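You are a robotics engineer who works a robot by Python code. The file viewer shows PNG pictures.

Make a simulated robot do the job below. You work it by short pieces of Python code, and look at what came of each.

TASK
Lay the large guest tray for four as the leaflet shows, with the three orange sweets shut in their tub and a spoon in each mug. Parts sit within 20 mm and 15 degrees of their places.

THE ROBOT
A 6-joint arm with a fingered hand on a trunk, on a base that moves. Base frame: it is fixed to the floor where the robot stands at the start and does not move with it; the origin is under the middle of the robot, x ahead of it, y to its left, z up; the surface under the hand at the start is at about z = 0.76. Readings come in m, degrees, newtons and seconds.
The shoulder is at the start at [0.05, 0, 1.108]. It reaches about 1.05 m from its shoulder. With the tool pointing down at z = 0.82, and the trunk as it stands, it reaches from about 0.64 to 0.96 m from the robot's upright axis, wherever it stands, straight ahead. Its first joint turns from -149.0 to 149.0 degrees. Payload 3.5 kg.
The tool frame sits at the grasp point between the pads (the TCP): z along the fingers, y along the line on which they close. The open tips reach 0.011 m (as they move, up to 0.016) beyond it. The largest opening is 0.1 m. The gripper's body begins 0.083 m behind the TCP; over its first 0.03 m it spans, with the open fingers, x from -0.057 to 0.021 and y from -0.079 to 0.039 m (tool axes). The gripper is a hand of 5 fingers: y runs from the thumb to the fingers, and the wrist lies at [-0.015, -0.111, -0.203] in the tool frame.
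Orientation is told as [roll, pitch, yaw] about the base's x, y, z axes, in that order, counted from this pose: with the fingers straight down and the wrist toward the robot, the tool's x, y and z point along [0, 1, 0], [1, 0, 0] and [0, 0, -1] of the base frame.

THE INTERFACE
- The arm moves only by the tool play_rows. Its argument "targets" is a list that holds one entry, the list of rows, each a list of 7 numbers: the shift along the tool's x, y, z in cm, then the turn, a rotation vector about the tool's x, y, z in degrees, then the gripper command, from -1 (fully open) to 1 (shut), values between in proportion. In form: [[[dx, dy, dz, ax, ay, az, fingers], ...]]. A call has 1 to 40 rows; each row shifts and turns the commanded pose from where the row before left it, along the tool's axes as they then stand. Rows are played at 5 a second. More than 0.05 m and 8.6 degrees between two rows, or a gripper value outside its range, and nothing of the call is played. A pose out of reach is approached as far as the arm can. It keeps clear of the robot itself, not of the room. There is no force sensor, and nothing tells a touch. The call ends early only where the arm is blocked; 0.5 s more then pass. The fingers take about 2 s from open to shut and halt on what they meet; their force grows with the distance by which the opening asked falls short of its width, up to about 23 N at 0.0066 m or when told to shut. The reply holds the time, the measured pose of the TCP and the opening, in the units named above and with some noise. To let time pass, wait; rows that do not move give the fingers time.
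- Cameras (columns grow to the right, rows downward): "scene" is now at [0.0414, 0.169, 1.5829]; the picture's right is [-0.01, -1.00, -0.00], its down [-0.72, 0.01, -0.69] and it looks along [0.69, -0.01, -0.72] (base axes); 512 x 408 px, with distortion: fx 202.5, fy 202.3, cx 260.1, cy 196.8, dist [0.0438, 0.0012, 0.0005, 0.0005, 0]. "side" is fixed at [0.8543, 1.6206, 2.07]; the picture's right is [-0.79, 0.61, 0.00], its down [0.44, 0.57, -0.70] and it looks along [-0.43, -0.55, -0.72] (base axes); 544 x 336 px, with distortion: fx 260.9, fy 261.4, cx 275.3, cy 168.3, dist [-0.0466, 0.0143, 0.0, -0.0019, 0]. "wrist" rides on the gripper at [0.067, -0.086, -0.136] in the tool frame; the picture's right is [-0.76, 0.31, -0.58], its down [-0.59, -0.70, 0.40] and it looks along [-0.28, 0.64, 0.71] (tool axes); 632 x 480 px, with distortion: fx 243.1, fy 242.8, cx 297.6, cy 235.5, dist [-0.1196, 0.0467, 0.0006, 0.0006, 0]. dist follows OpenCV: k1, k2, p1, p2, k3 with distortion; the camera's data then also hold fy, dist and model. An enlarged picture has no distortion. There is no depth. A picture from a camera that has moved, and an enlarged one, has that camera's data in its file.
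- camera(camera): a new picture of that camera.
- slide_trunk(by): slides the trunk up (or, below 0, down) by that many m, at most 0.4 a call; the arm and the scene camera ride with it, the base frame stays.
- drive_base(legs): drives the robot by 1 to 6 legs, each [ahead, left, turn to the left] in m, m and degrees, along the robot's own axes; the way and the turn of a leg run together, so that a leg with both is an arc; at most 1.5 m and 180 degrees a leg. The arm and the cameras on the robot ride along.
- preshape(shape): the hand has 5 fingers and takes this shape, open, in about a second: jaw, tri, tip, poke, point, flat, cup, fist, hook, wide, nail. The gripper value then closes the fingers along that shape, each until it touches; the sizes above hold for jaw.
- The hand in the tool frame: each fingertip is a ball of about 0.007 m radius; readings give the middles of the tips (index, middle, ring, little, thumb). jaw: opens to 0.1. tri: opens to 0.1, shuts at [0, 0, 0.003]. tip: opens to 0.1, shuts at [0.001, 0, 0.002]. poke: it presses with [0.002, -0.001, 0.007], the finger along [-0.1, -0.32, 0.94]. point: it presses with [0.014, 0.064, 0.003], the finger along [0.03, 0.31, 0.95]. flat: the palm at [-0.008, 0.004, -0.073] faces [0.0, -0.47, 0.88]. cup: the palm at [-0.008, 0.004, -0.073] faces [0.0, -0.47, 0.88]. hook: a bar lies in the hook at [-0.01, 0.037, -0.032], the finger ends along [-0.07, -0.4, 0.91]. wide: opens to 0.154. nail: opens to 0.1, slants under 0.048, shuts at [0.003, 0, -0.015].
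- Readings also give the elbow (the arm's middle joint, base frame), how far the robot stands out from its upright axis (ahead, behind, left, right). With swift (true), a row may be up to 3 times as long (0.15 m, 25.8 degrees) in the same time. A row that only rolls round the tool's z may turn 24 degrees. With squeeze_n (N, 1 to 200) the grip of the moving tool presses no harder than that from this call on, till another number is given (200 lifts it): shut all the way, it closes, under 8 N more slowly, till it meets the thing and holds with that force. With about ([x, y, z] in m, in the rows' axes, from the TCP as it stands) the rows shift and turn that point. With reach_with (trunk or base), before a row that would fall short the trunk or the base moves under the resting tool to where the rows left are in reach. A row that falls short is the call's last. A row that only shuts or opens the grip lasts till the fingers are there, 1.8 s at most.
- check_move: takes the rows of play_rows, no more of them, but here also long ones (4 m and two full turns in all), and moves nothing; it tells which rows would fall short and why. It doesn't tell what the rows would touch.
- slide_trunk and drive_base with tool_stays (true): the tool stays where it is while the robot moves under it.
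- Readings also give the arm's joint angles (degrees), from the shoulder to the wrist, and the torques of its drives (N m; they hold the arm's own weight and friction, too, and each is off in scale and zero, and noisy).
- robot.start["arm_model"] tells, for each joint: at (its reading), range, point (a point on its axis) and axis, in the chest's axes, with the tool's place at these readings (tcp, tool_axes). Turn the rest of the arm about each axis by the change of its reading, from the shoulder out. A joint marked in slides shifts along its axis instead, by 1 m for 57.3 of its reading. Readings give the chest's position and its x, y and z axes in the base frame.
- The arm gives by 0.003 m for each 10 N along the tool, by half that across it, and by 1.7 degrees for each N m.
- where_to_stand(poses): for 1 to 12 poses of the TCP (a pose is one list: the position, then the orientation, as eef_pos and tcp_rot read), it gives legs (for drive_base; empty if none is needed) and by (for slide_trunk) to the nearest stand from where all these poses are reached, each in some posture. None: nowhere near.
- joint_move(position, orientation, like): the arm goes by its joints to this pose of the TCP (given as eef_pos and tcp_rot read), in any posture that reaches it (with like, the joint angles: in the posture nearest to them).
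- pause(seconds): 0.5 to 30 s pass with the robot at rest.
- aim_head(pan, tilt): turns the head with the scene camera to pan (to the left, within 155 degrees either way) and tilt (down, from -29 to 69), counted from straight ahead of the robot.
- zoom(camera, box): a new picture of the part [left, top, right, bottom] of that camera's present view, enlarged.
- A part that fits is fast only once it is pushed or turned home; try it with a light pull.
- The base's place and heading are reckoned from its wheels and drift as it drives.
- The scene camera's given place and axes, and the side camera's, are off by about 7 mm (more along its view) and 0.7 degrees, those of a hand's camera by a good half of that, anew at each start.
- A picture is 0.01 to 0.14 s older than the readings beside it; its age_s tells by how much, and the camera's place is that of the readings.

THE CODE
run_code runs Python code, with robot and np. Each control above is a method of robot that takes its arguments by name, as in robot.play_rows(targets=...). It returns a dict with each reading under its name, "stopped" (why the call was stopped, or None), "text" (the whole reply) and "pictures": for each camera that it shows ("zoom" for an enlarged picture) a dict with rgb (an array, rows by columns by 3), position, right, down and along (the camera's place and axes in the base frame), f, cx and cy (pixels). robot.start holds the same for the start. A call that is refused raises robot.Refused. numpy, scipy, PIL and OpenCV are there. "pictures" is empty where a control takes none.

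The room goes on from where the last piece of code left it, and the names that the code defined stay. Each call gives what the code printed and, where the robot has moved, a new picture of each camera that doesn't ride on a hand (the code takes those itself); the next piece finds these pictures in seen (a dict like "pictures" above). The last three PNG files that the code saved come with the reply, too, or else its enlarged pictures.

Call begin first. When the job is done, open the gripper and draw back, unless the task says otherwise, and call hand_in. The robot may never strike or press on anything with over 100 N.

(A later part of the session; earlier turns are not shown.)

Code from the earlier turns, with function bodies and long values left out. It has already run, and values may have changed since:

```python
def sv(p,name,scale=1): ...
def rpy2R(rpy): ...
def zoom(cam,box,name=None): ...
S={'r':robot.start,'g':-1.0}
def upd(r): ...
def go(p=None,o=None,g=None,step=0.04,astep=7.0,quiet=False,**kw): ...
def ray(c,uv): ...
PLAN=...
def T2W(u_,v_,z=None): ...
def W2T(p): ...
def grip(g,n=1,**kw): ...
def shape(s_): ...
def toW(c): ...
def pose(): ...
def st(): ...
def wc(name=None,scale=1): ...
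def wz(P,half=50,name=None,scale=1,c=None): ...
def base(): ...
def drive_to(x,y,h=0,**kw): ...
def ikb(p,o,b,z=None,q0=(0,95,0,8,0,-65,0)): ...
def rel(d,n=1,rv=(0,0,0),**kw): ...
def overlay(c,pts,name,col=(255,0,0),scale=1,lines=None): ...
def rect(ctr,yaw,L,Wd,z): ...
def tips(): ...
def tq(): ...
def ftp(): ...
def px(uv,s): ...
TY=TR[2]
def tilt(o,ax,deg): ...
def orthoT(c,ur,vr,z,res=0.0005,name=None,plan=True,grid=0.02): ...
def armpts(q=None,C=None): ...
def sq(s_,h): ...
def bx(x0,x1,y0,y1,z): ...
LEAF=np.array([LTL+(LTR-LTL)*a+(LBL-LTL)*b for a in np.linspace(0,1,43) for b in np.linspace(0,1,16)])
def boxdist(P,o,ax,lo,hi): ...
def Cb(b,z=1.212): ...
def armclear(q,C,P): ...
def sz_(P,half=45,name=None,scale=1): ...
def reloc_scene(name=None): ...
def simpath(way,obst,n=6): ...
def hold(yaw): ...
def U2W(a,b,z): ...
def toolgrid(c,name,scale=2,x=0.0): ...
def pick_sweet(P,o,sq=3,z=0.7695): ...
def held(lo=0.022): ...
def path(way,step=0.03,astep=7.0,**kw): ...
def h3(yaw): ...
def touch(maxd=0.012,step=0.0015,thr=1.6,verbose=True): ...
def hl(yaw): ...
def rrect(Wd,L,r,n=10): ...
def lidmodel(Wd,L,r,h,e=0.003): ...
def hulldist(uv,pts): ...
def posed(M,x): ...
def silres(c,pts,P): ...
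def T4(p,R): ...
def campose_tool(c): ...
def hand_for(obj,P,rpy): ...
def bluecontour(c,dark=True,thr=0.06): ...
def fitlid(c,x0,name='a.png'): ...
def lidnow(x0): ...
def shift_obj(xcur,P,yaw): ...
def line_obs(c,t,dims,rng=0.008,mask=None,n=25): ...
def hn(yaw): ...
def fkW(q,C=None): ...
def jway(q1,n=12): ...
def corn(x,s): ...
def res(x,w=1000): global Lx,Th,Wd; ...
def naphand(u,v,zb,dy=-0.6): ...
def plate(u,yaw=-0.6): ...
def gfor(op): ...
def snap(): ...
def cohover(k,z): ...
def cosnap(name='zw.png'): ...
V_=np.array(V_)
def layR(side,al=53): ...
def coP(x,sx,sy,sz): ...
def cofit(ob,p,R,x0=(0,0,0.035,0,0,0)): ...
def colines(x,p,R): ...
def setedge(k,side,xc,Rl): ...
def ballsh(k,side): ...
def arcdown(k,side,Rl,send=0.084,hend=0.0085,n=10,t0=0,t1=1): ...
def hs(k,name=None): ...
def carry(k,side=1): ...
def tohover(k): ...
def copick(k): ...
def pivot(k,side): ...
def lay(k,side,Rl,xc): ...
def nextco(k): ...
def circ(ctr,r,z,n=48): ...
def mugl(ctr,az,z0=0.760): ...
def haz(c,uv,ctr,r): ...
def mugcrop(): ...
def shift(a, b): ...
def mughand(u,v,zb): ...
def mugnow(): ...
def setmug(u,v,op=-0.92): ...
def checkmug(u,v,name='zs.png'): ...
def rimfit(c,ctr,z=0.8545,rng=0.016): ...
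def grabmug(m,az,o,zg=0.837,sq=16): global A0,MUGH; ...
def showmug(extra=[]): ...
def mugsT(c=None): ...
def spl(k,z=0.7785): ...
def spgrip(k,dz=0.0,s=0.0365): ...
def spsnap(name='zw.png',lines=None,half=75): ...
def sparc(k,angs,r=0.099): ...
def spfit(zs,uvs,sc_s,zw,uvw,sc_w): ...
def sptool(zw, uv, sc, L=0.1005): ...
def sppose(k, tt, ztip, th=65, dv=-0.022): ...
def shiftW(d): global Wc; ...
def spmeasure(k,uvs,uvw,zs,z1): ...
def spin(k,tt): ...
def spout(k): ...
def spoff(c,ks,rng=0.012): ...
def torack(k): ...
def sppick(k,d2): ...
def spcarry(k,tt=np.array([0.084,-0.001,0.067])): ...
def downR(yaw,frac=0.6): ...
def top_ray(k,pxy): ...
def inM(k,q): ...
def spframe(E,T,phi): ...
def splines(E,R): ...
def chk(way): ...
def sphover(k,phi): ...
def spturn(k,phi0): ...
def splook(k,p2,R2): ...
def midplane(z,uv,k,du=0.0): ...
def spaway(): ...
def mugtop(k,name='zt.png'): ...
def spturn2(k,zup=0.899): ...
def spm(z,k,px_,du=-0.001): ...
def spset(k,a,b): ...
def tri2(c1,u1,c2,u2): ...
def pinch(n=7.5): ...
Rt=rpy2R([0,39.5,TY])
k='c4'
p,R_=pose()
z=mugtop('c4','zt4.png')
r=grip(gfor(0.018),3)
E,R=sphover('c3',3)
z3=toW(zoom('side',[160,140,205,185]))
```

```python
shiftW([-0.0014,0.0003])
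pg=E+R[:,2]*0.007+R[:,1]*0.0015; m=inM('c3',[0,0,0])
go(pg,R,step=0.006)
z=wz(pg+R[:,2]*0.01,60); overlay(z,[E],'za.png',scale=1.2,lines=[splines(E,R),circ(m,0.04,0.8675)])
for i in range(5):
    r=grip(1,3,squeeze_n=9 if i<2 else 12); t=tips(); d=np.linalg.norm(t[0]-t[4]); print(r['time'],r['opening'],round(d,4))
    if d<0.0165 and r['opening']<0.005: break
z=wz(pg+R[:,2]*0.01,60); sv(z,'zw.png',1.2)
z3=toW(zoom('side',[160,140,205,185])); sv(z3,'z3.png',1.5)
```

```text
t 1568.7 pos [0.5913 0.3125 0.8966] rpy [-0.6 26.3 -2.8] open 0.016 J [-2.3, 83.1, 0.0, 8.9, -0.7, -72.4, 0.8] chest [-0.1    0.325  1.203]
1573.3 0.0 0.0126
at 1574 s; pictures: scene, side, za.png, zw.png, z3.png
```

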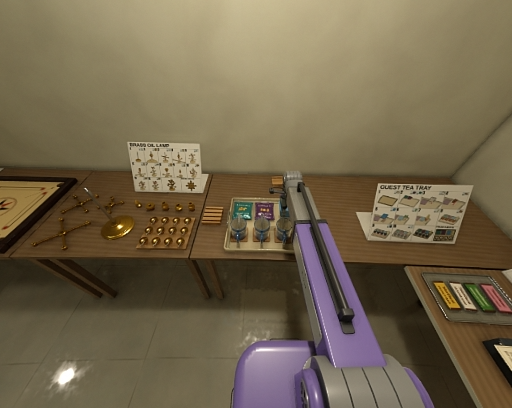

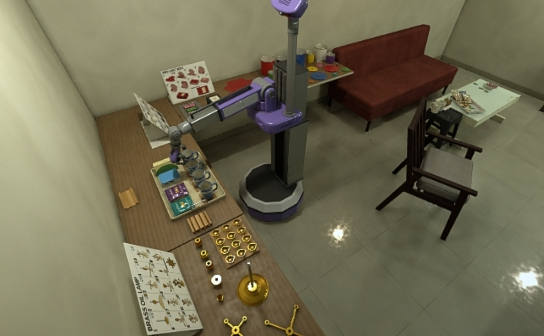

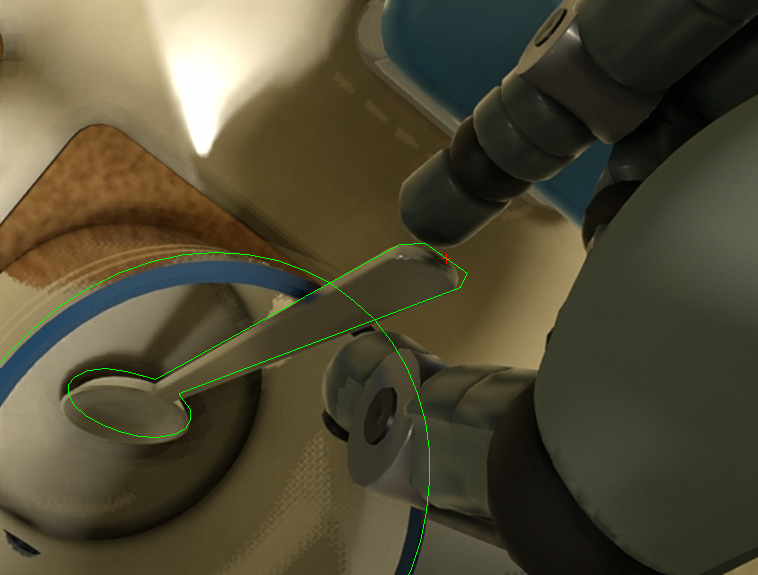

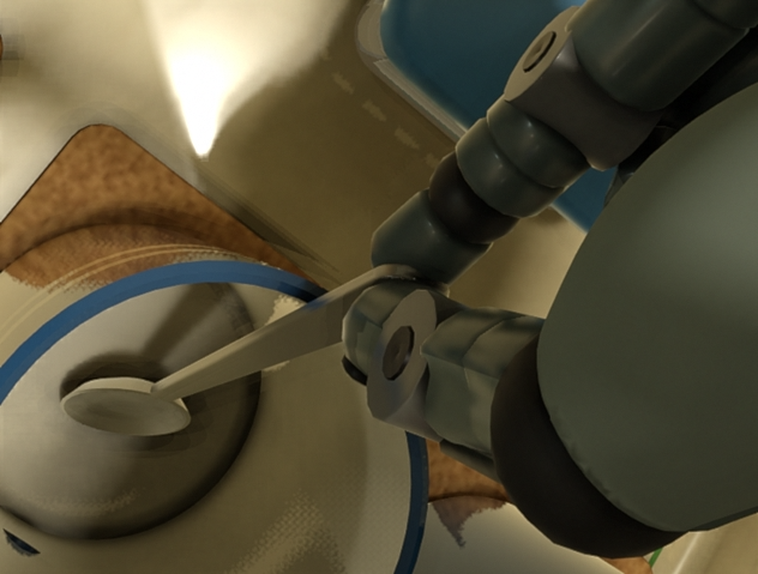

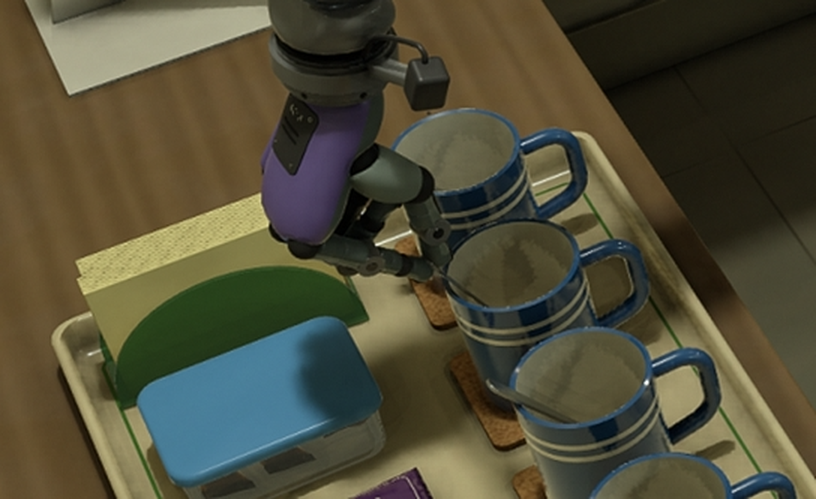

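```python
k='c3'
p,R_=pose(); p1=p+np.array([0,0,0.006])-V_*0.002; go(p1,R_,step=0.003)
go(inM(k,[-0.0005,0.043,0.900]),Rt,step=0.003,astep=2.5)
p,R_=pose(); print(np.round(S['r']['fingertips'],4)[[0,4]])
m=inM(k,[0,0,0]); f,s=rimfit(wz(m+[0,0,0.86],90),m,0.8675,0.006); print('mug off',(f-m[:2]).round(4),s)
z=wz(p+R_[:,2]*0.04,70); sv(z,'zw.png',1.5)
z3=toW(zoom('side',[160,140,205,185])); sv(z3,'z3.png',1.5)
```

```text
t 1576.0 pos [0.5897 0.3126 0.9024] rpy [-0.6 26.3 -2.8] open 0.0 J [-2.3, 83.6, 0.0, 8.8, -0.7, -72.8, 0.8] chest [-0.1    0.325  1.203]
t 1577.7 pos [0.5871 0.3102 0.8993] rpy [ 0.2 39.2 -4.7] open 0.0 J [-1.6, 83.6, 0.0, 11.6, 0.3, -85.7, 2.3] chest [-0.1    0.325  1.203]
[[ 0.0029  0.0047  0.0013]
 [ 0.0007 -0.0083  0.0037]]
mug off [ 0.     -0.0016] 0.103
at 1578 s; pictures: scene, side, zw.png, z3.png
```

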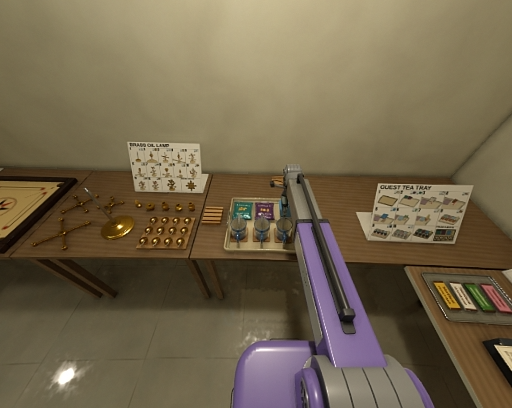

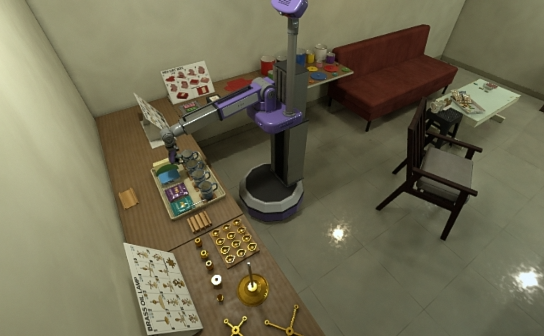

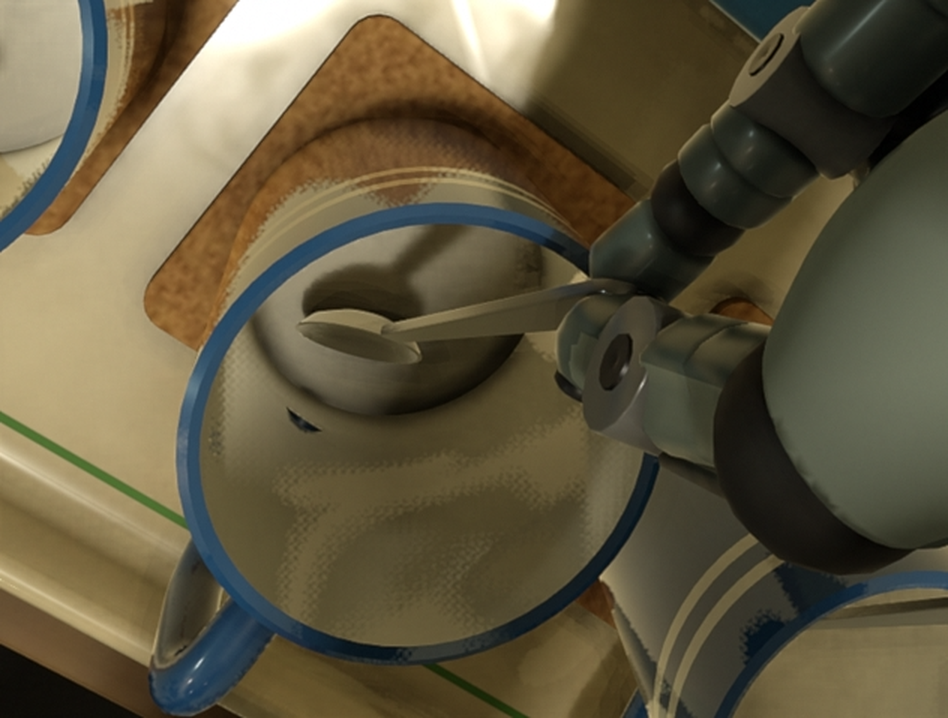

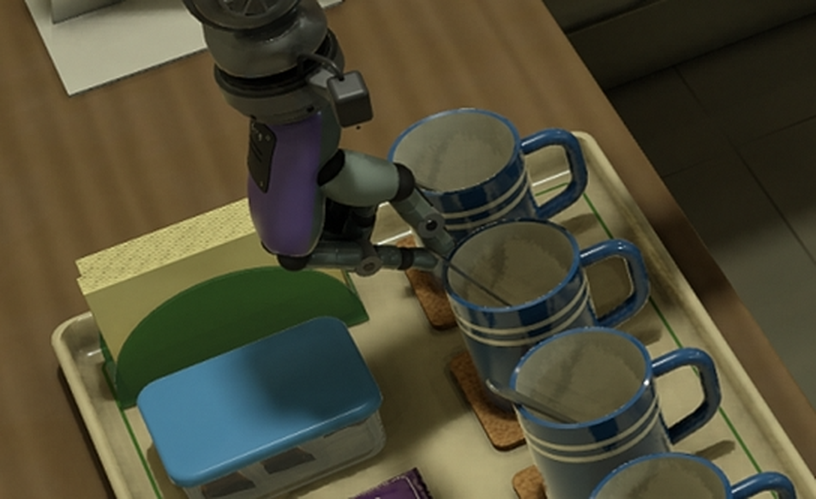

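```python
k='c3'
go(inM(k,[0.0015,0.041,0.890]),Rt,step=0.002)
go(inM(k,[0.0015,0.0475,0.886]),Rt,step=0.0012)
p,R_=pose()
r=grip(gfor(0.015),3,squeeze_n=6); print(r['opening'],np.round(r['fingertips'],4)[[0,4]])
z=wz(p+R_[:,2]*0.04,70); sv(z,'zw.png',1.2)
t=tips()
if np.linalg.norm(t[0]-t[4])>0.026:
    spaway(); z=mugtop('c3','zt3.png')
```

```text
t 1579.2 pos [0.5846 0.3061 0.8894] rpy [ 0.1 39.8 -4.7] open 0.0 J [-1.3, 82.7, 0.0, 11.6, 0.2, -85.4, 1.9] chest [-0.1    0.325  1.203]
t 1580.8 pos [0.5892 0.3069 0.887 ] rpy [ 0.  39.4 -4.7] open 0.0 J [-1.5, 82.5, 0.0, 11.8, 0.2, -84.8, 2.1] chest [-0.1    0.325  1.203]
0.0229 [[ 0.0003  0.0155  0.0021]
 [ 0.0005 -0.0157  0.0031]]
t 1588.5 pos [0.6056 0.3052 0.9122] rpy [ 0.  39.3 -5.3] open 0.0229 J [-1.3, 84.7, 0.0, 12.7, 0.1, -87.1, 2.5] chest [-0.1    0.325  1.203]
t 1589.8 pos [0.6111 0.306  0.9792] rpy [ 0.  39.3 -5.3] open 0.0229 J [-1.4, 90.3, 0.0, 12.8, 0.1, -92.6, 2.6] chest [-0.1    0.325  1.203]
[0.6239 0.243  0.989 ]
every row is in reach
t 1591.5 pos [0.6237 0.2417 0.9896] rpy [ 0.1 -0.  -4.6] open 0.0229 J [4.4, 88.8, 0.0, 5.1, 3.1, -51.9, -5.0] chest [-0.1    0.325  1.203]
mug off [-0.0012 -0.0004] 0.116
at 1592 s; pictures: scene, side, zw.png, zt3.png
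```

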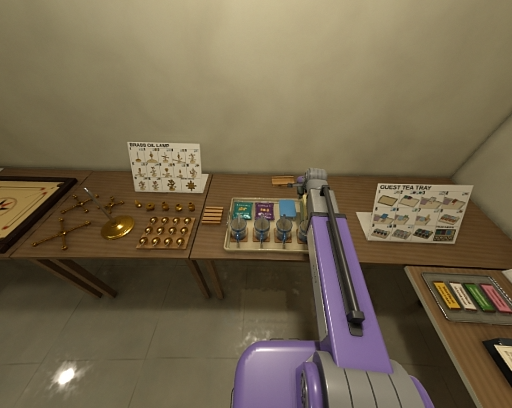

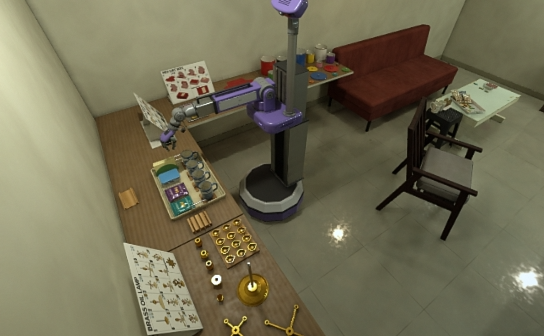

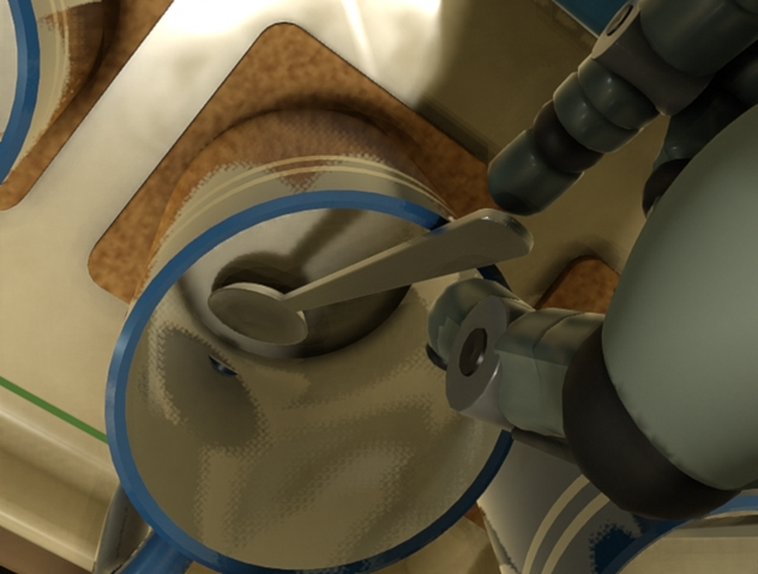

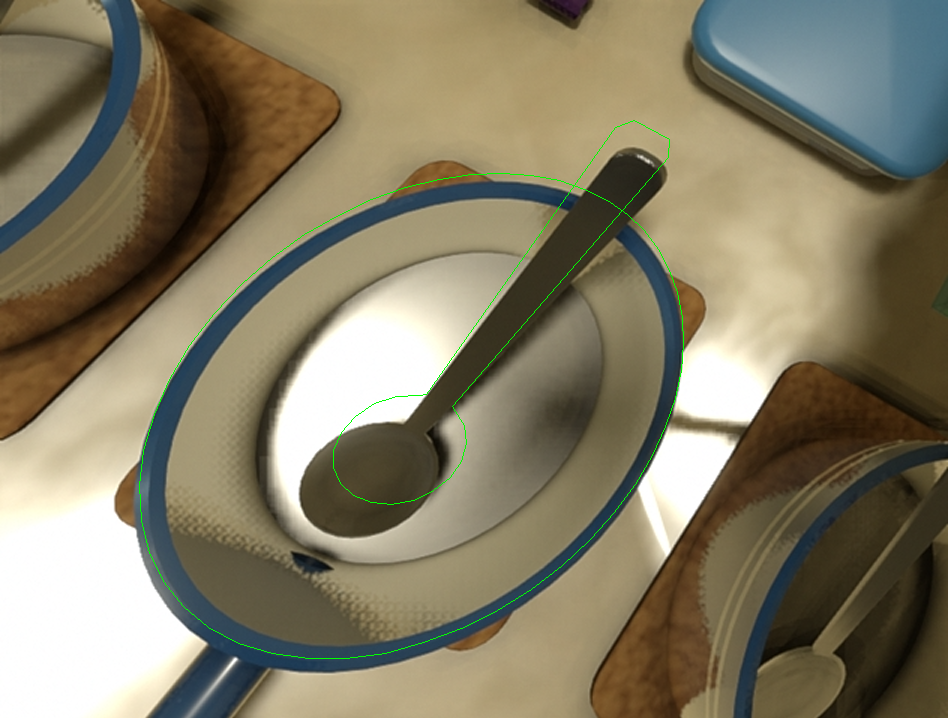

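```python
R0=rpy2R([0,0,TY])
pt=np.array([0.60,0.17,1.13])
if simpath([(pt,R0)],{'leaf':LEAF}) and chk([(pt,R0)]): go(pt,R0,step=0.03)
shape('jaw'); grip(-1,2,squeeze_n=200)
robot.pause(seconds=3)
zs=sz_(T2W(0,0,0.8),45,'zs.png',2)
mugsT()
zl=zoom('scene',[362,178,478,248]); sv(zl,'zl.png',2)
wc('w.png',1.5)
```

```text
path ok True end q [ 12.1 103.    0.    5.5   7.4 -66.7 -12. ] {'leaf': 0.262}
every row is in reach
t 1595.6 pos [0.6068 0.1691 1.1297] rpy [-0.1 -0.2 -0.3] open 0.0229 J [12.7, 102.8, 0.0, 6.0, 10.7, -67.2, -17.5] chest [-0.1    0.325  1.203]
c1 [-171.8  -71.5] 0.115
c2 [-56.5 -72.8] 0.116
c3 [ 55.5 -72.8] 0.116
c4 [169.7 -79.8] 0.116
at 1600 s; pictures: scene, side, zs.png, zl.png, w.png
```

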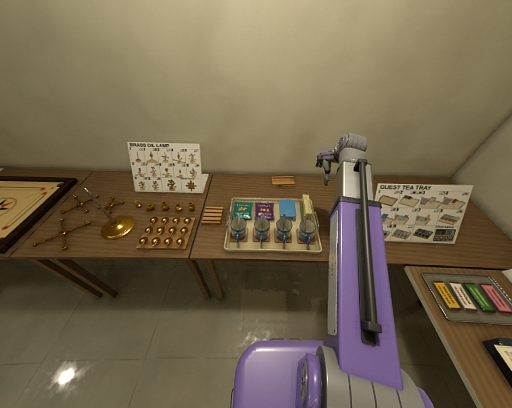

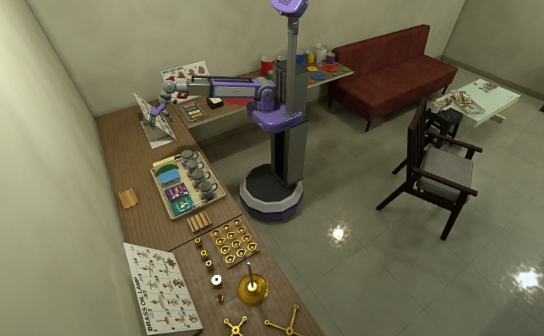

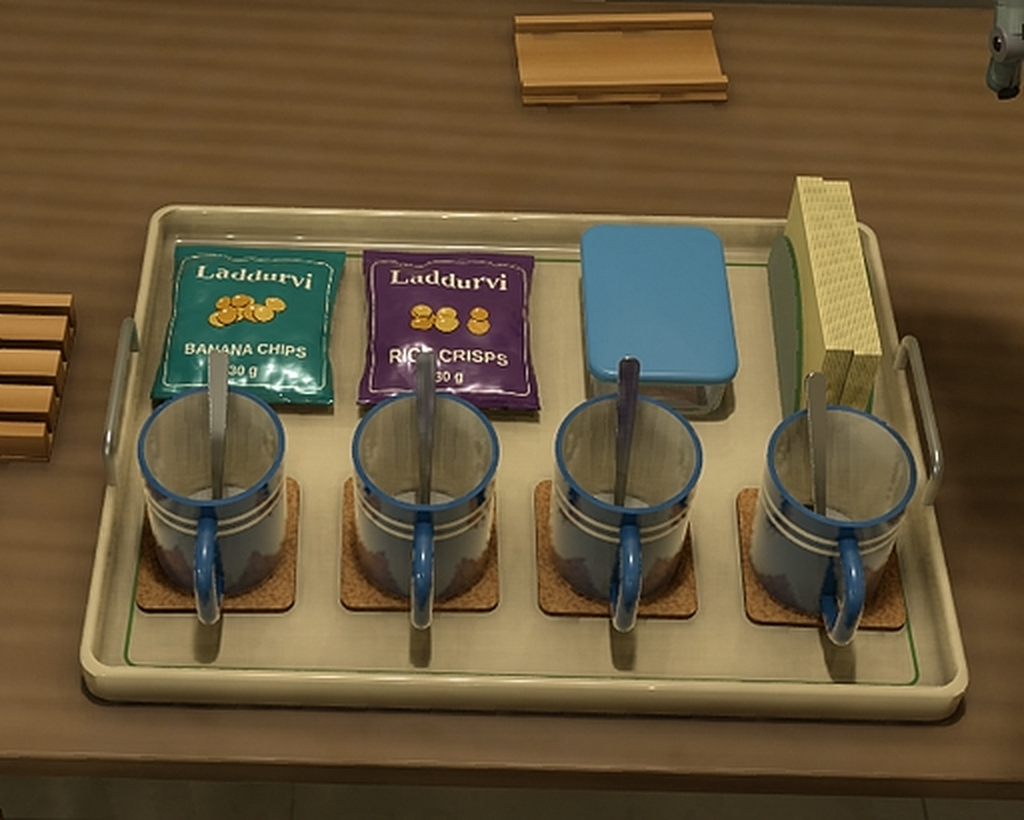

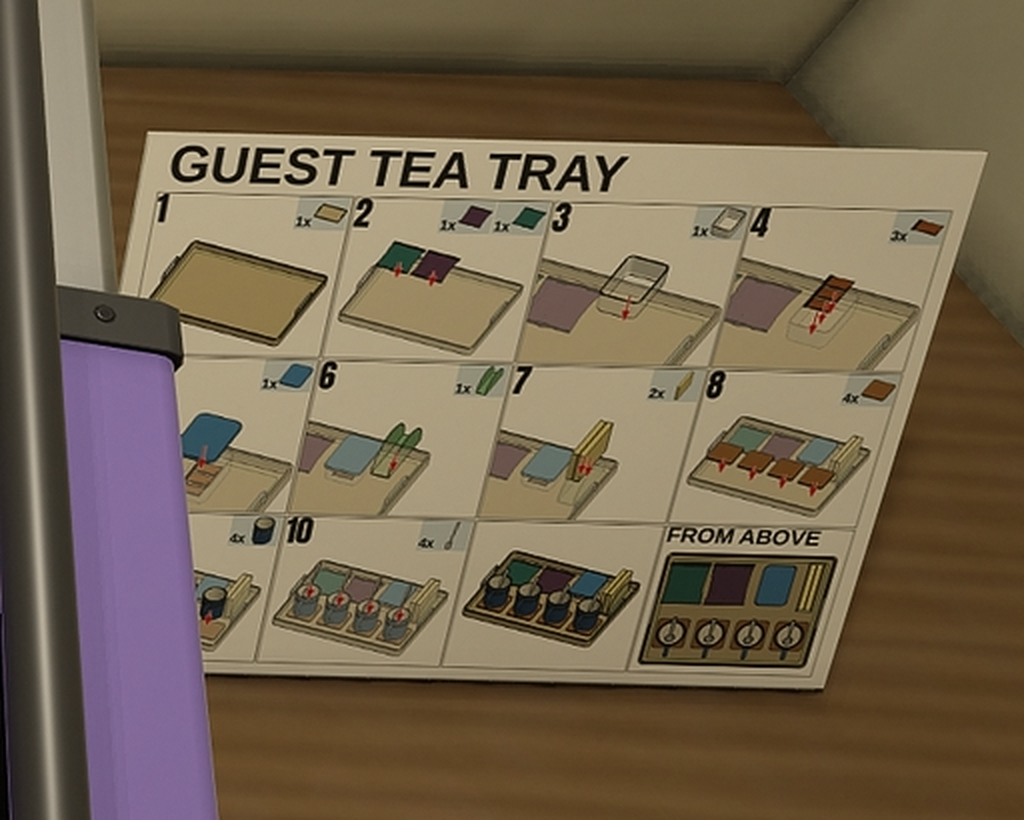

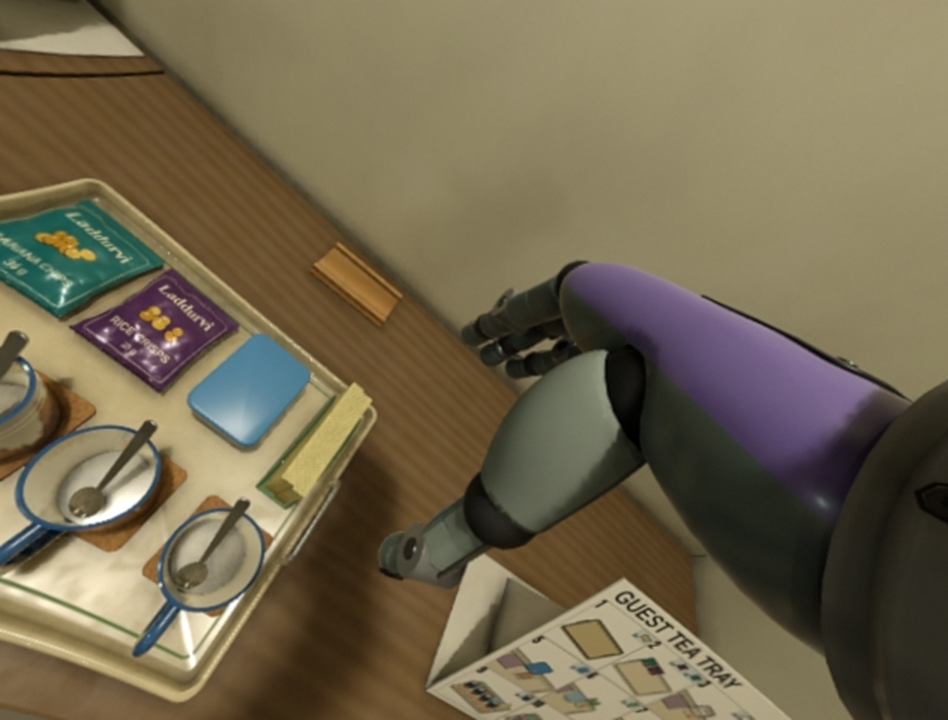

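```python
def onplane(c,uv,zz):
    d=ray(c,uv)[0]; o=np.array(c['position']); return o+d*(zz-o[2])/d[2]
def cen(name,pts,zz):
    P=np.array([W2T(onplane(zs,np.array(u)/2,zz))[:2] for u in pts]); c=P.mean(0)
    a=((P[1]-P[0])+(P[2]-P[3]))/2; b=((P[0]-P[3])+(P[1]-P[2]))/2
    print(name,'centre',(c*1000).round(1),'plan',np.array(PLAN.get(name,(0,0)))*1000,'size',(np.linalg.norm(a)*1000).round(),(np.linalg.norm(b)*1000).round(),'ang',np.degrees(np.arctan2(a[1],a[0])).round(1),np.degrees(np.arctan2(-b[0],b[1])).round(1))
cen('green',[(176,246),(346,251),(333,405),(150,402)],0.776)
cen('purple',[(362,250),(535,255),(540,409),(356,404)],0.776)
cen('tub',[(579,223),(723,226),(741,377),(586,375)],0.817)
cen('holder',[(797,177),(850,181),(882,353),(826,348)],0.862)
cen('trayrim',[(153,205),(873,221),(972,696),(77,673)],0.785)
z3=zoom('side',[152,158,186,190]); sv(z3,'z3.png',1.5)
sz_(T2W(0.088,0.06,0.8),14,'zs2.png',1.5)
```

```text
green centre [-164.8   90.6] plan [-165.   83.] size 113.0 129.0 ang -0.8 -1.7
purple centre [-39.2  89.7] plan [-42.6  82.4] size 114.0 128.0 ang -1.2 -0.5
tub centre [89. 81.] plan [88.4 82.6] size 92.0 124.0 ang -0.3 -1.3
holder centre [191.9  72.5] plan [187.8  78. ] size 32.0 138.0 ang -5.4 -1.2
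trayrim centre [1.8 7. ] plan [0 0] size 482.0 350.0 ang -0.8 -0.8
at 1600 s; pictures: z3.png, zs2.png
```

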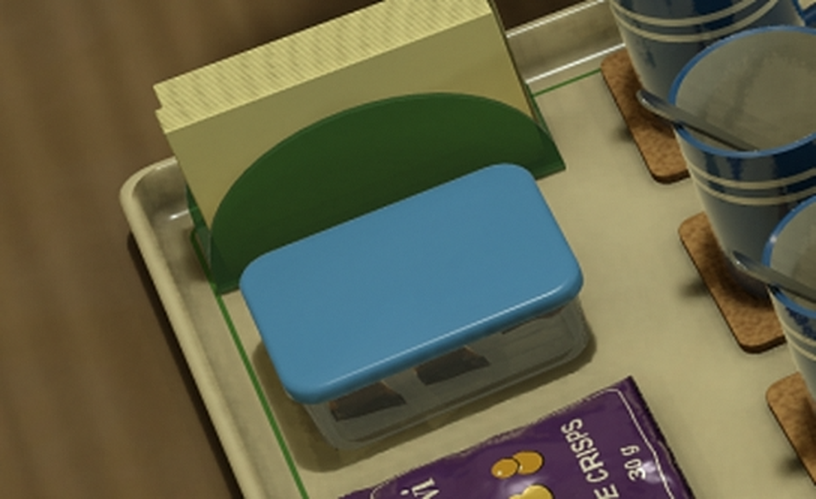

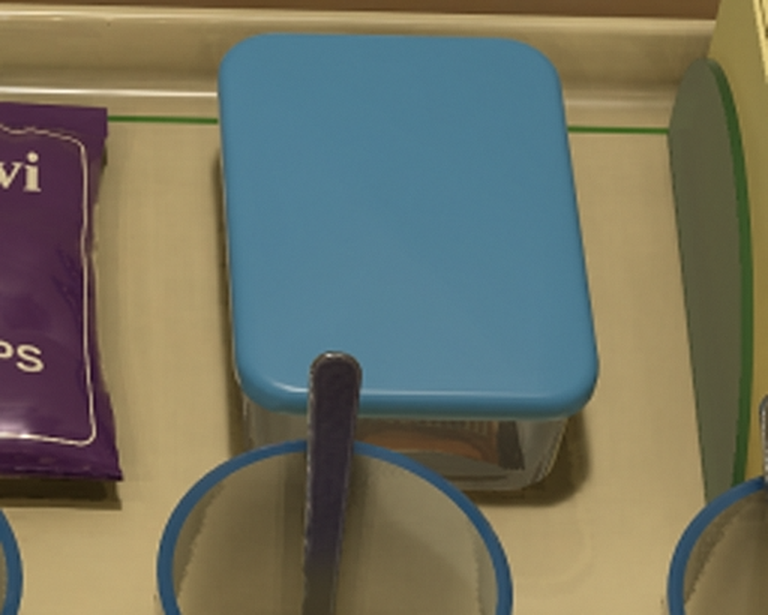

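```python
r=upd(robot.drive_base(legs=[[-0.2,0,0]])); print(r.get('stopped')); st()
robot.pause(seconds=2)
sz_(T2W(0,0,0.8),42,'zs.png',2)
```

```text
None
t 1602.1 pos [0.4047 0.1848 1.1302] rpy [-0.1 -0.2 -0.3] open 0.0999 J [12.7, 102.8, 0.0, 6.0, 10.6, -67.2, -17.5] chest [-0.303  0.34   1.204]
at 1604 s; pictures: scene, side, zs.png
```

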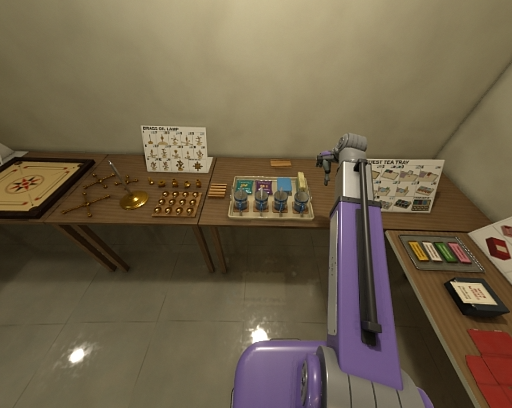

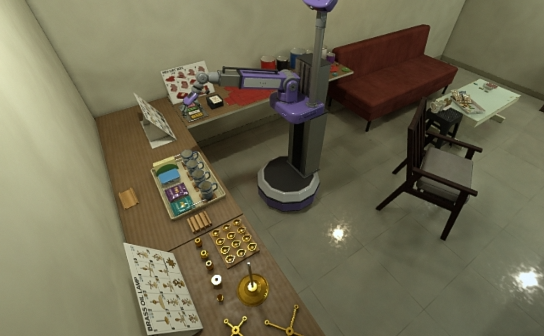

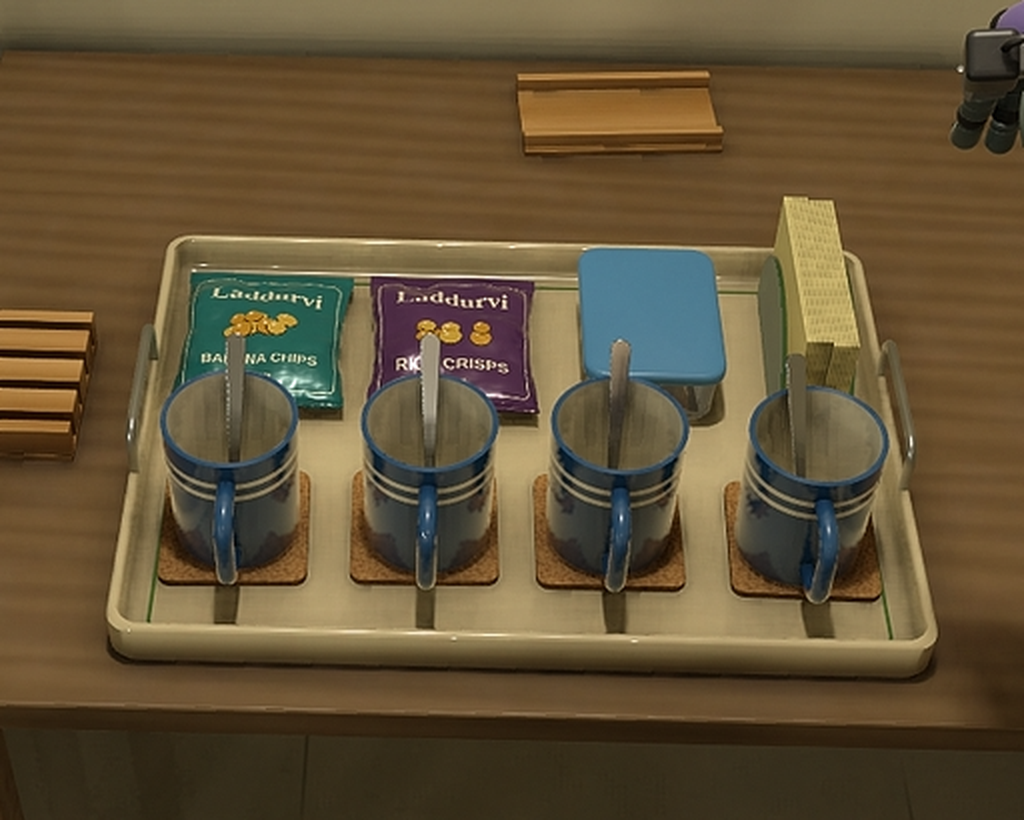

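Request:
hand_in()

```text
Handed in.
```

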